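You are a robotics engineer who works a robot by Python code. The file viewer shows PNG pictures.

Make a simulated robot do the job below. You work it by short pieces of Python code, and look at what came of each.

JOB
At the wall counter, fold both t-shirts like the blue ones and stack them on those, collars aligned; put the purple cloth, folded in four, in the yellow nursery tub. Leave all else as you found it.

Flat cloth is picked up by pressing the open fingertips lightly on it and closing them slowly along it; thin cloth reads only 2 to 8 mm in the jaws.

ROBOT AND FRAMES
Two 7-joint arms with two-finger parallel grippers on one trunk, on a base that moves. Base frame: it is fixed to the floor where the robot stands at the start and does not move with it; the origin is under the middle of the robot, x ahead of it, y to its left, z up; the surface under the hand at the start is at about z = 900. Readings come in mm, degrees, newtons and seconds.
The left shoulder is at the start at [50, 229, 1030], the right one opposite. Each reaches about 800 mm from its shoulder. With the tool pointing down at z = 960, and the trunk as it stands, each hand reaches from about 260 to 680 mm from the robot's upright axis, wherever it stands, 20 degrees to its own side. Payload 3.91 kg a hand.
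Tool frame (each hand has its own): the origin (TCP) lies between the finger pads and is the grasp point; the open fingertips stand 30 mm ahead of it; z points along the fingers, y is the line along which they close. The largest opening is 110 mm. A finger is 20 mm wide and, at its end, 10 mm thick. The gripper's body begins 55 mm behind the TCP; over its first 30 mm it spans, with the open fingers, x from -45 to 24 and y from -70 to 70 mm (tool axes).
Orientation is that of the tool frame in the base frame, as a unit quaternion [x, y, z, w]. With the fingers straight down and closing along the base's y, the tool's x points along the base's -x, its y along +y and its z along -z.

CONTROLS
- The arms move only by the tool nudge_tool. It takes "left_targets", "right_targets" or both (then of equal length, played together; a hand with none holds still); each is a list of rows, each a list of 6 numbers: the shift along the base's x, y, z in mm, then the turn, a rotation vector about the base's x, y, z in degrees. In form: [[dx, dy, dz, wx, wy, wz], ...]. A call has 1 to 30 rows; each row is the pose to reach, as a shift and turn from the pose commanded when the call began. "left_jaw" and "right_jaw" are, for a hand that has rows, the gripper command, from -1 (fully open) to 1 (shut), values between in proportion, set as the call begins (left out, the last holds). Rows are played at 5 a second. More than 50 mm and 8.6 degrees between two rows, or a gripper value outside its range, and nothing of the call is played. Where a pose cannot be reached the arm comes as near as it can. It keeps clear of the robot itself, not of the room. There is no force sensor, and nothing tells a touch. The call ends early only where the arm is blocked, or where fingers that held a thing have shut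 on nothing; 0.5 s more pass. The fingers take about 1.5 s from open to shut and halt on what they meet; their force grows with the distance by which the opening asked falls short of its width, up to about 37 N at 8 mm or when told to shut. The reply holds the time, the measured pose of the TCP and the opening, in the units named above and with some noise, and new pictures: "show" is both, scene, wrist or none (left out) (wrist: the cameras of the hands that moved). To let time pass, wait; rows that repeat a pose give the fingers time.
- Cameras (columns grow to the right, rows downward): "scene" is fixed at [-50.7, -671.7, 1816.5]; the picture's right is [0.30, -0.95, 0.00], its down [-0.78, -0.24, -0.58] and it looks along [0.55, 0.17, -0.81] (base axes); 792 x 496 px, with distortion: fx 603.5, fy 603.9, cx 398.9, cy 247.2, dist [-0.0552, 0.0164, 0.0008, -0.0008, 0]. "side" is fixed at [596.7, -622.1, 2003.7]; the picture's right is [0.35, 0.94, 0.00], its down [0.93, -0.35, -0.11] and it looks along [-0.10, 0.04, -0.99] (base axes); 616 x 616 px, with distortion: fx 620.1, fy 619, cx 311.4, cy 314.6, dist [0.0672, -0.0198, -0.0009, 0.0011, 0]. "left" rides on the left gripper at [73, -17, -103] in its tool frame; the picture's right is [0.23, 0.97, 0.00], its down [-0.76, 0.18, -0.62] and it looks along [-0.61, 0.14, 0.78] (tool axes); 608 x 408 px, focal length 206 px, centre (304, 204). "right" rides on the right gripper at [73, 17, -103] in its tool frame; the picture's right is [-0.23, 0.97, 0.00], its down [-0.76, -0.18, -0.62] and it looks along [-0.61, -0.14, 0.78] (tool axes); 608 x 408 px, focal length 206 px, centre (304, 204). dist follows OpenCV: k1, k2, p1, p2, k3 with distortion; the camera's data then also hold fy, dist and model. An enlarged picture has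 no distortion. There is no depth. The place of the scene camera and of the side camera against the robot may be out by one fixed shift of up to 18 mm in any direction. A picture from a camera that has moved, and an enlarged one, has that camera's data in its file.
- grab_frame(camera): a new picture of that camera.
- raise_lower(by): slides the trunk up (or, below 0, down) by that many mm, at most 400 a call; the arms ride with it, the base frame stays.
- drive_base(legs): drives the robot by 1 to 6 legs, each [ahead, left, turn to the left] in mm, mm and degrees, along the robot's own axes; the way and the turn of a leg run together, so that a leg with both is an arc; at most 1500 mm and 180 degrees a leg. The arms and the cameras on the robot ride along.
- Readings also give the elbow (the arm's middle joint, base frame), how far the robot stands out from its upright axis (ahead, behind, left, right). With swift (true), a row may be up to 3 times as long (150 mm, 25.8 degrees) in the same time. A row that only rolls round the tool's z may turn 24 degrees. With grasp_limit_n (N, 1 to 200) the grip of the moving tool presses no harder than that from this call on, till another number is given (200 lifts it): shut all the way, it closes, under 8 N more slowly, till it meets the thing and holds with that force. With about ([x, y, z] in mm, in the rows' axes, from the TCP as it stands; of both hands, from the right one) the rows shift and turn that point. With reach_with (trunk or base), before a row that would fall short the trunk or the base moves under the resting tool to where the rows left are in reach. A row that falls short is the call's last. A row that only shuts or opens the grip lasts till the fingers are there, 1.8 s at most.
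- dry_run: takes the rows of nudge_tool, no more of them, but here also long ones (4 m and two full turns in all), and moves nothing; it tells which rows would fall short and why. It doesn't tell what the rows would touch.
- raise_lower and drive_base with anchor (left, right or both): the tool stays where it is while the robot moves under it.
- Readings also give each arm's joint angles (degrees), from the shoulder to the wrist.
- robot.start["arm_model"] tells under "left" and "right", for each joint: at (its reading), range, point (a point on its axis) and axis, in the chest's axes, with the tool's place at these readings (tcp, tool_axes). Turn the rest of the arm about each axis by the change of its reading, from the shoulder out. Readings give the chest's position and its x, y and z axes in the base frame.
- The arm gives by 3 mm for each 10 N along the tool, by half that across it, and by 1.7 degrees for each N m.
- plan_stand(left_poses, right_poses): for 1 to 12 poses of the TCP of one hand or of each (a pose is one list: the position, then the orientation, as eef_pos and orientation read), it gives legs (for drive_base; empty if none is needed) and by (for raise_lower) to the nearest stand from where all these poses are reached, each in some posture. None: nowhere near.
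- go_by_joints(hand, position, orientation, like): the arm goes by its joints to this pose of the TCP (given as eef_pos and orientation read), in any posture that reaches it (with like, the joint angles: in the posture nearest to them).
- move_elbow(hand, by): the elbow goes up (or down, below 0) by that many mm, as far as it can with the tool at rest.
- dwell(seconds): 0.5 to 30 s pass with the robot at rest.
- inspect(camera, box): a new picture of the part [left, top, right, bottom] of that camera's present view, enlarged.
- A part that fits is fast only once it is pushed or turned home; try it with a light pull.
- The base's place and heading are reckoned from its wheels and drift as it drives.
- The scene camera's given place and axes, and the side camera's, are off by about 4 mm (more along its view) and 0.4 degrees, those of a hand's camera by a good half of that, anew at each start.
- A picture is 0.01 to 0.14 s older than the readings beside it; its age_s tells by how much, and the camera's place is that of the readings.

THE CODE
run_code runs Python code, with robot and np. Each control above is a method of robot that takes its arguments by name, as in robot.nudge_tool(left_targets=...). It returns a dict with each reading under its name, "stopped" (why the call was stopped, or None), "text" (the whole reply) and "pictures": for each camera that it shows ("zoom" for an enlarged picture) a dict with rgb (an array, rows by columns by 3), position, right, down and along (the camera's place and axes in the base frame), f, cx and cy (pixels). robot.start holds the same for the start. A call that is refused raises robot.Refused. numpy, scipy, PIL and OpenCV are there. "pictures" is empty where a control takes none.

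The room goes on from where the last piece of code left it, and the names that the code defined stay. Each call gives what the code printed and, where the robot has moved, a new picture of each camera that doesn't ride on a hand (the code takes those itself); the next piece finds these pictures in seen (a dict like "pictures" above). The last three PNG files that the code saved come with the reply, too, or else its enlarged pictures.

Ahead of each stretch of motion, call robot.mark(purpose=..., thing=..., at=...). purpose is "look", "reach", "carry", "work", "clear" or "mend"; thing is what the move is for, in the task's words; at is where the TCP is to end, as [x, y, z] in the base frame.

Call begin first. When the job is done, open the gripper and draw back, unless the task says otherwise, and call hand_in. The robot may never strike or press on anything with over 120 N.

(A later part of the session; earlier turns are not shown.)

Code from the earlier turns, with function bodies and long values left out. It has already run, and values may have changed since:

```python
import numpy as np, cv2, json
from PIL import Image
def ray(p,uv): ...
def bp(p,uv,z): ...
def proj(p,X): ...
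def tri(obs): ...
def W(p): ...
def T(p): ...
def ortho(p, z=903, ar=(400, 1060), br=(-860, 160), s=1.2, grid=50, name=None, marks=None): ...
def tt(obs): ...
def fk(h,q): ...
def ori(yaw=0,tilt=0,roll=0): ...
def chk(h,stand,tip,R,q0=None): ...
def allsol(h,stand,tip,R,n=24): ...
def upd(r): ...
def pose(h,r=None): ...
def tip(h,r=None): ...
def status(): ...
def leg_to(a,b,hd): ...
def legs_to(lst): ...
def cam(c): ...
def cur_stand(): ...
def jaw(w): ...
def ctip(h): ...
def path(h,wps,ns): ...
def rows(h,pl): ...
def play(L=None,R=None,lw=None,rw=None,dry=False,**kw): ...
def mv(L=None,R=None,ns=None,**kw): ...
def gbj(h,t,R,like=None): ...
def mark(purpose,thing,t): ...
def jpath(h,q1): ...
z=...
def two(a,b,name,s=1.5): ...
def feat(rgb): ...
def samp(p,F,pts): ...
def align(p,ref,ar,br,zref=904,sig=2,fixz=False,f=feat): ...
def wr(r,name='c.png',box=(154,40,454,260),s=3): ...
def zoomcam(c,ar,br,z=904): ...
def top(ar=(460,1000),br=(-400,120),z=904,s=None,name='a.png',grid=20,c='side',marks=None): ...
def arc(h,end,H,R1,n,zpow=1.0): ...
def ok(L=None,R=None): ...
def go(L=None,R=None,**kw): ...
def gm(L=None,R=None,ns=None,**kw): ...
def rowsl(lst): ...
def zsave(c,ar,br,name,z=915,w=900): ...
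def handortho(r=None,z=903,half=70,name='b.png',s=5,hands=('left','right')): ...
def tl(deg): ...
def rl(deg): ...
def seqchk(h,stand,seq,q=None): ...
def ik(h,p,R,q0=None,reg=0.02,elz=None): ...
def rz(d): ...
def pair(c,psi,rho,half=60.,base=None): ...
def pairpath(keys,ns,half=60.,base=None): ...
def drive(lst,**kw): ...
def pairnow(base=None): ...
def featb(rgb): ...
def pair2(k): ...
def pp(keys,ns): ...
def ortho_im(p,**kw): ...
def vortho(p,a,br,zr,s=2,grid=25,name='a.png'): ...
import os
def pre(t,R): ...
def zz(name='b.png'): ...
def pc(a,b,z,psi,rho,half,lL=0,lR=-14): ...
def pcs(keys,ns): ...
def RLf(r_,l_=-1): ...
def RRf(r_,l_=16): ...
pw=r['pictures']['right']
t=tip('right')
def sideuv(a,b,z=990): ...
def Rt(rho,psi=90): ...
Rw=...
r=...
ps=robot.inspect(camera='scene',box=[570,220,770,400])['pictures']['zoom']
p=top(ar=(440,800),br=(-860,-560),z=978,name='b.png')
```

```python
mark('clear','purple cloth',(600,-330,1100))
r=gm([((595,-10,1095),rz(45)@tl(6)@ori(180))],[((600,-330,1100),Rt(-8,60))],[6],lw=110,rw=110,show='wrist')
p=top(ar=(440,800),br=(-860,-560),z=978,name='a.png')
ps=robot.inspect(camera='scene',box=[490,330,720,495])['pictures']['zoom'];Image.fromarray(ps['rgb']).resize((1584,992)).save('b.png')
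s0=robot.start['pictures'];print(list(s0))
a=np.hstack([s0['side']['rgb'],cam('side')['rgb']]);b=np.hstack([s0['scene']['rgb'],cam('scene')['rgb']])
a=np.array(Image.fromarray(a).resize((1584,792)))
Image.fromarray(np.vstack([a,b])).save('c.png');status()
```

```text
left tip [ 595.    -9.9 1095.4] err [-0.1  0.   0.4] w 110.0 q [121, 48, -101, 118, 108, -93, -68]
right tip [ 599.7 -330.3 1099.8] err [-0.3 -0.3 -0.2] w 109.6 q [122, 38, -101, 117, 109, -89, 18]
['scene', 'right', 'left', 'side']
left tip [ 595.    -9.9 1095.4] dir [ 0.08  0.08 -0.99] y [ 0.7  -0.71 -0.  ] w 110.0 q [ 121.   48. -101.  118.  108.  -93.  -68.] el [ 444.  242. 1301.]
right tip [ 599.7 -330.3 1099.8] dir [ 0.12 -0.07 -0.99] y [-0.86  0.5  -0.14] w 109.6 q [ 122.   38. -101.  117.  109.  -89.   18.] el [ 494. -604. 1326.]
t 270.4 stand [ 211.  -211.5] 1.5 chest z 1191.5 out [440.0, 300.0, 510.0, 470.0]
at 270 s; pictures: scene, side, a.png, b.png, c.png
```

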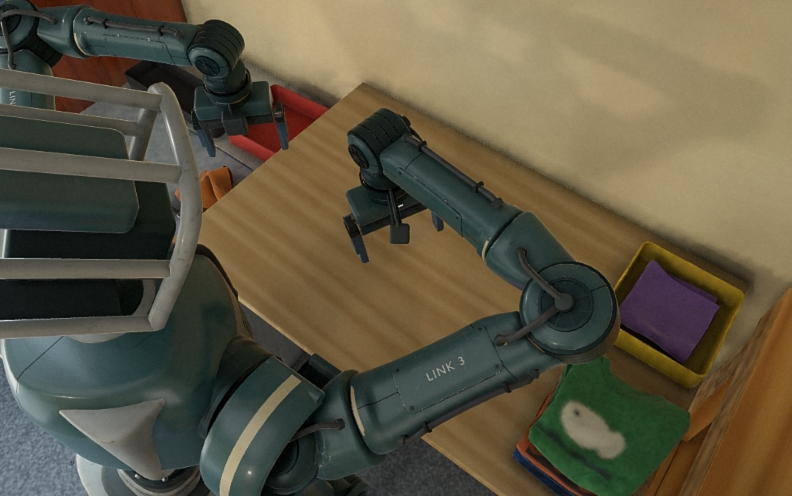

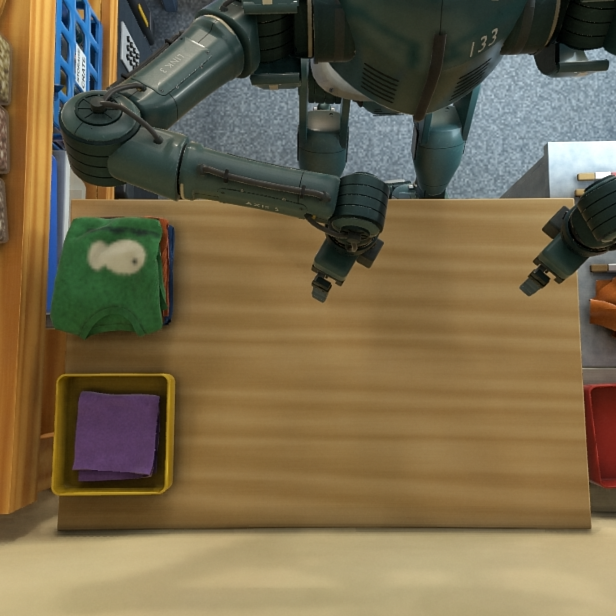

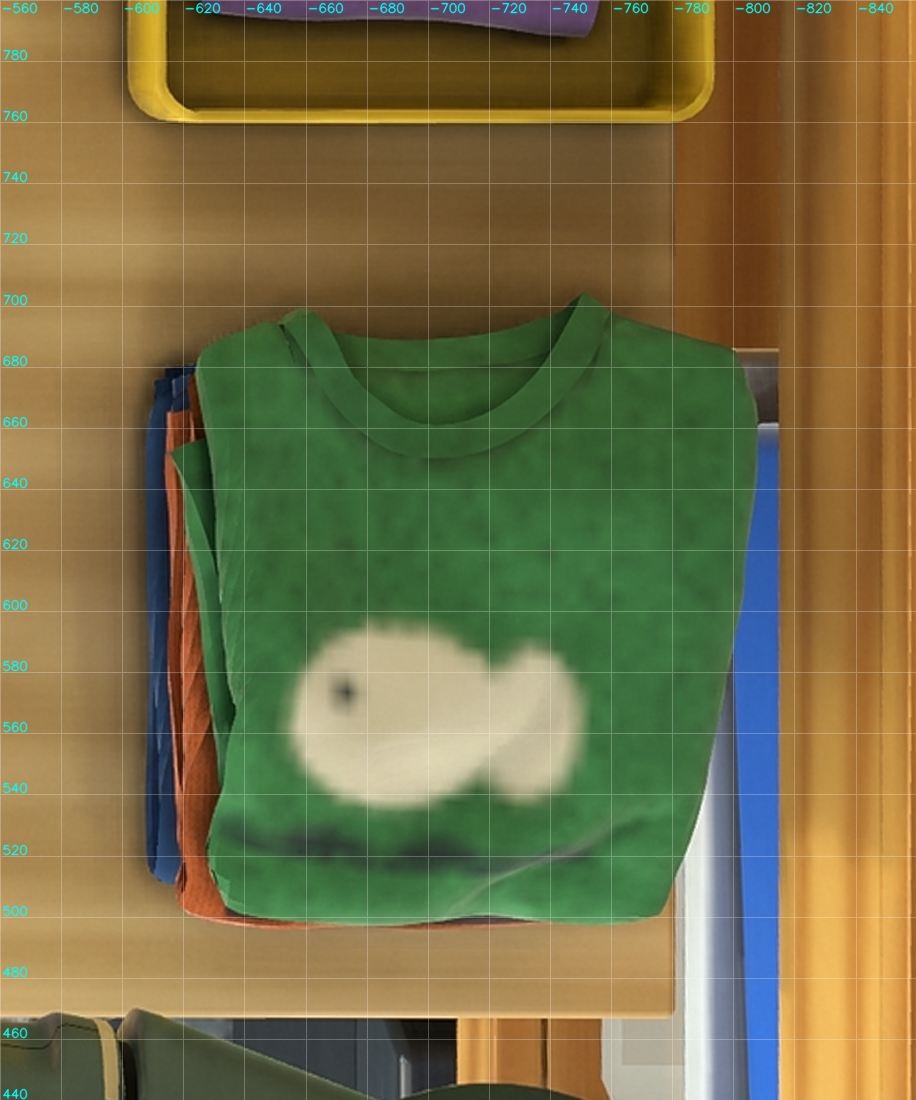

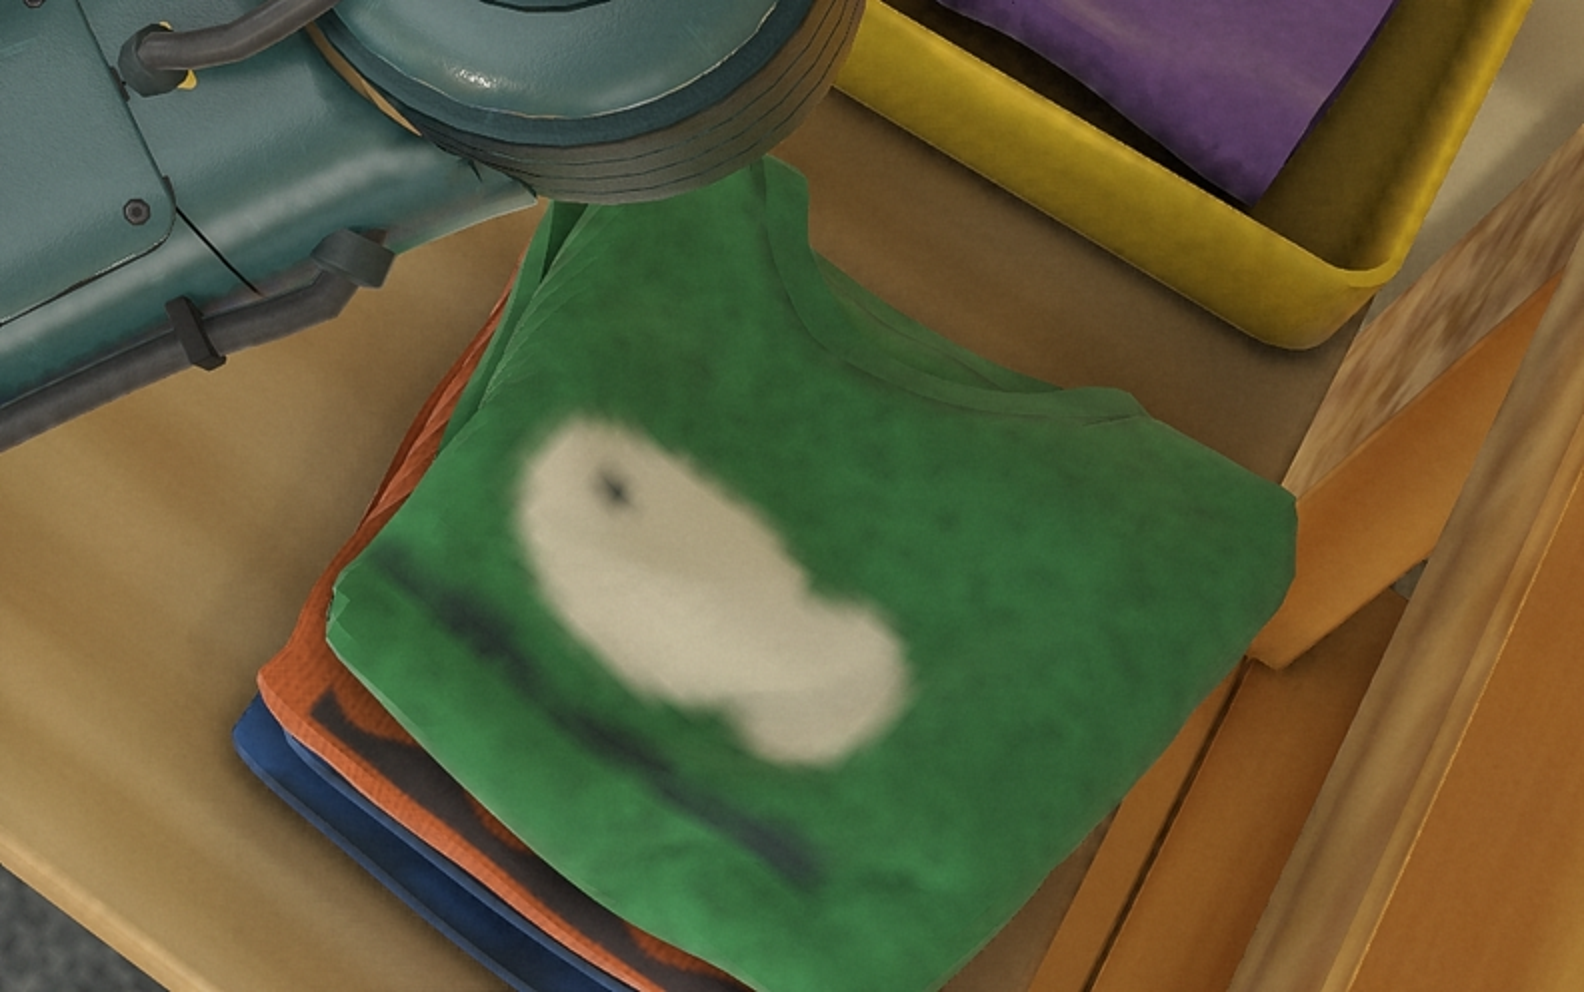

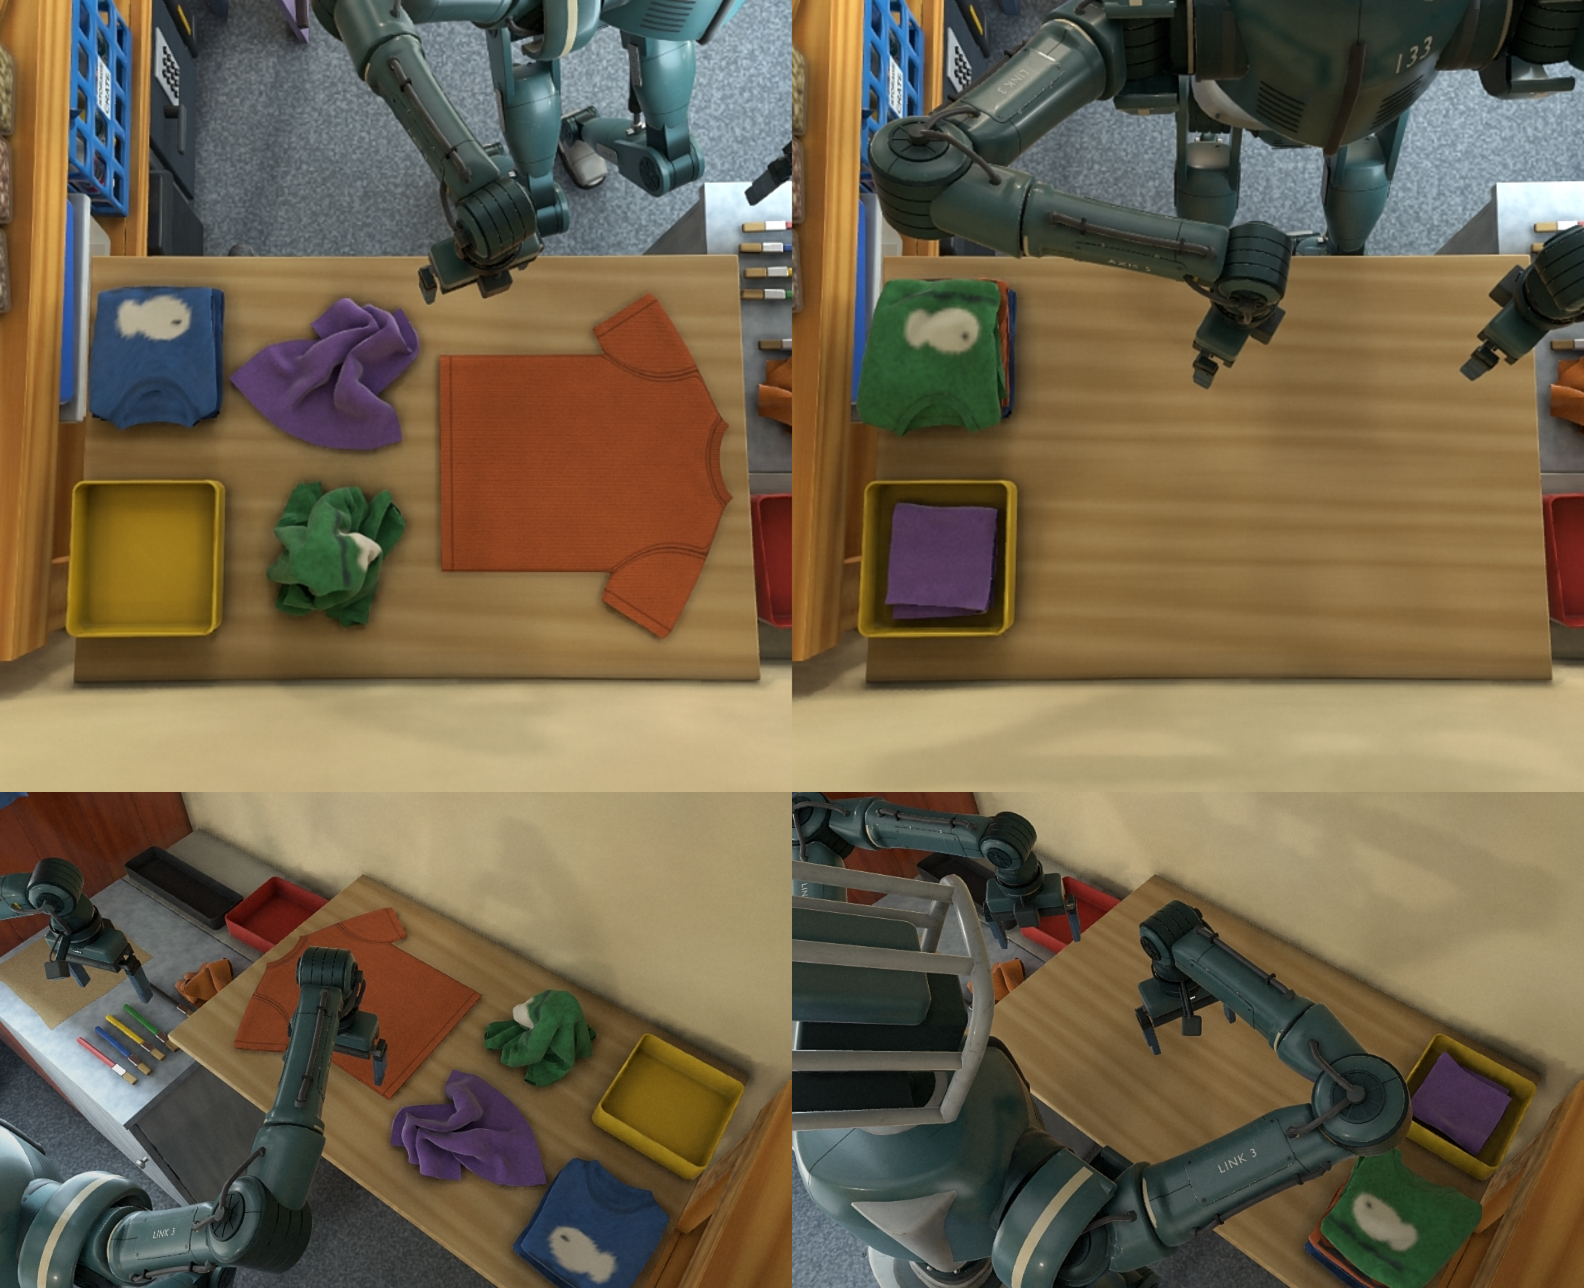

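```python
pw=cam('right');uv=proj(pw,W([600,-690,945]));print(uv)
x,y=[int(k) for k in uv];bx=[max(0,x-110),max(0,y-70),min(608,x+110),min(408,y+75)]
z=robot.inspect(camera='right',box=bx)['pictures']['zoom'];Image.fromarray(z['rgb']).resize((1520,1020)).save('a.png')
print('green right collar tip',tt([(p,proj(p,W([704,-751,978]))),(ps,(1128/2,392/2))]))
print('fish eye',tt([(p,proj(p,W([573.5,-673,978]))),(ps,(613/2,487/2))]))
```

```text
[ -73.65295458 -372.35663705]
Traceback (most recent call last):
  File "code128", line 3, in <module>
    z=robot.inspect(camera='right',box=bx)['pictures']['zoom'];Image.fromarray(z['rgb']).resize((1520,1020)).save('a.png')
      ~~~~~~~~~~~~~^^^^^^^^^^^^^^^^^^^^^^^
Refused: -297 is not a number from 0 to 408
at 270 s; pictures: none, as the robot has not moved
```

```python
print('green right collar tip',tt([(p,proj(p,W([704,-751,978]))),(ps,(1128/2,392/2))]))
print('fish eye',tt([(p,proj(p,W([573.5,-673,978]))),(ps,(613/2,487/2))]))
ims=[]
for pic,z in ((s0['side'],938),(p,978)):
    ortho(pic,z=z,ar=(460,740),br=(-840,-580),s=3,grid=20,name='_t.png');ims.append(np.array(Image.open('_t.png')))
os.remove('_t.png');Image.fromarray(np.hstack(ims)).save('a.png')
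```

```text
green right collar tip (array([ 701.2, -760.4,  947.1]), [1.8, 1.8])
fish eye (array([ 575.9, -666.4,  994.2]), [2.0, 2.0])
at 270 s; pictures: a.png
```

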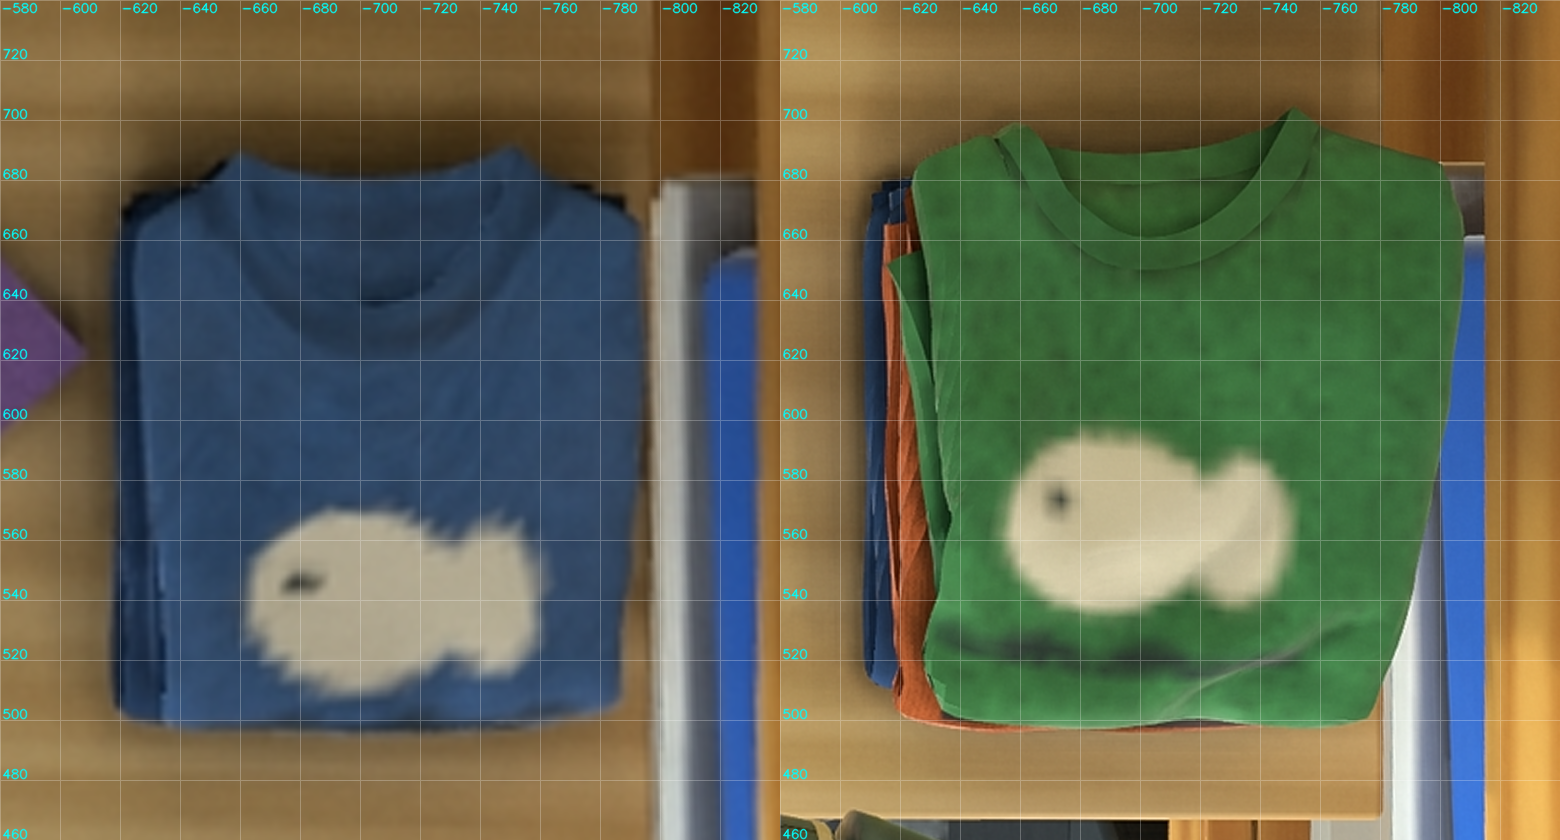

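Request:
hand_in()

```text
Handed in.
```

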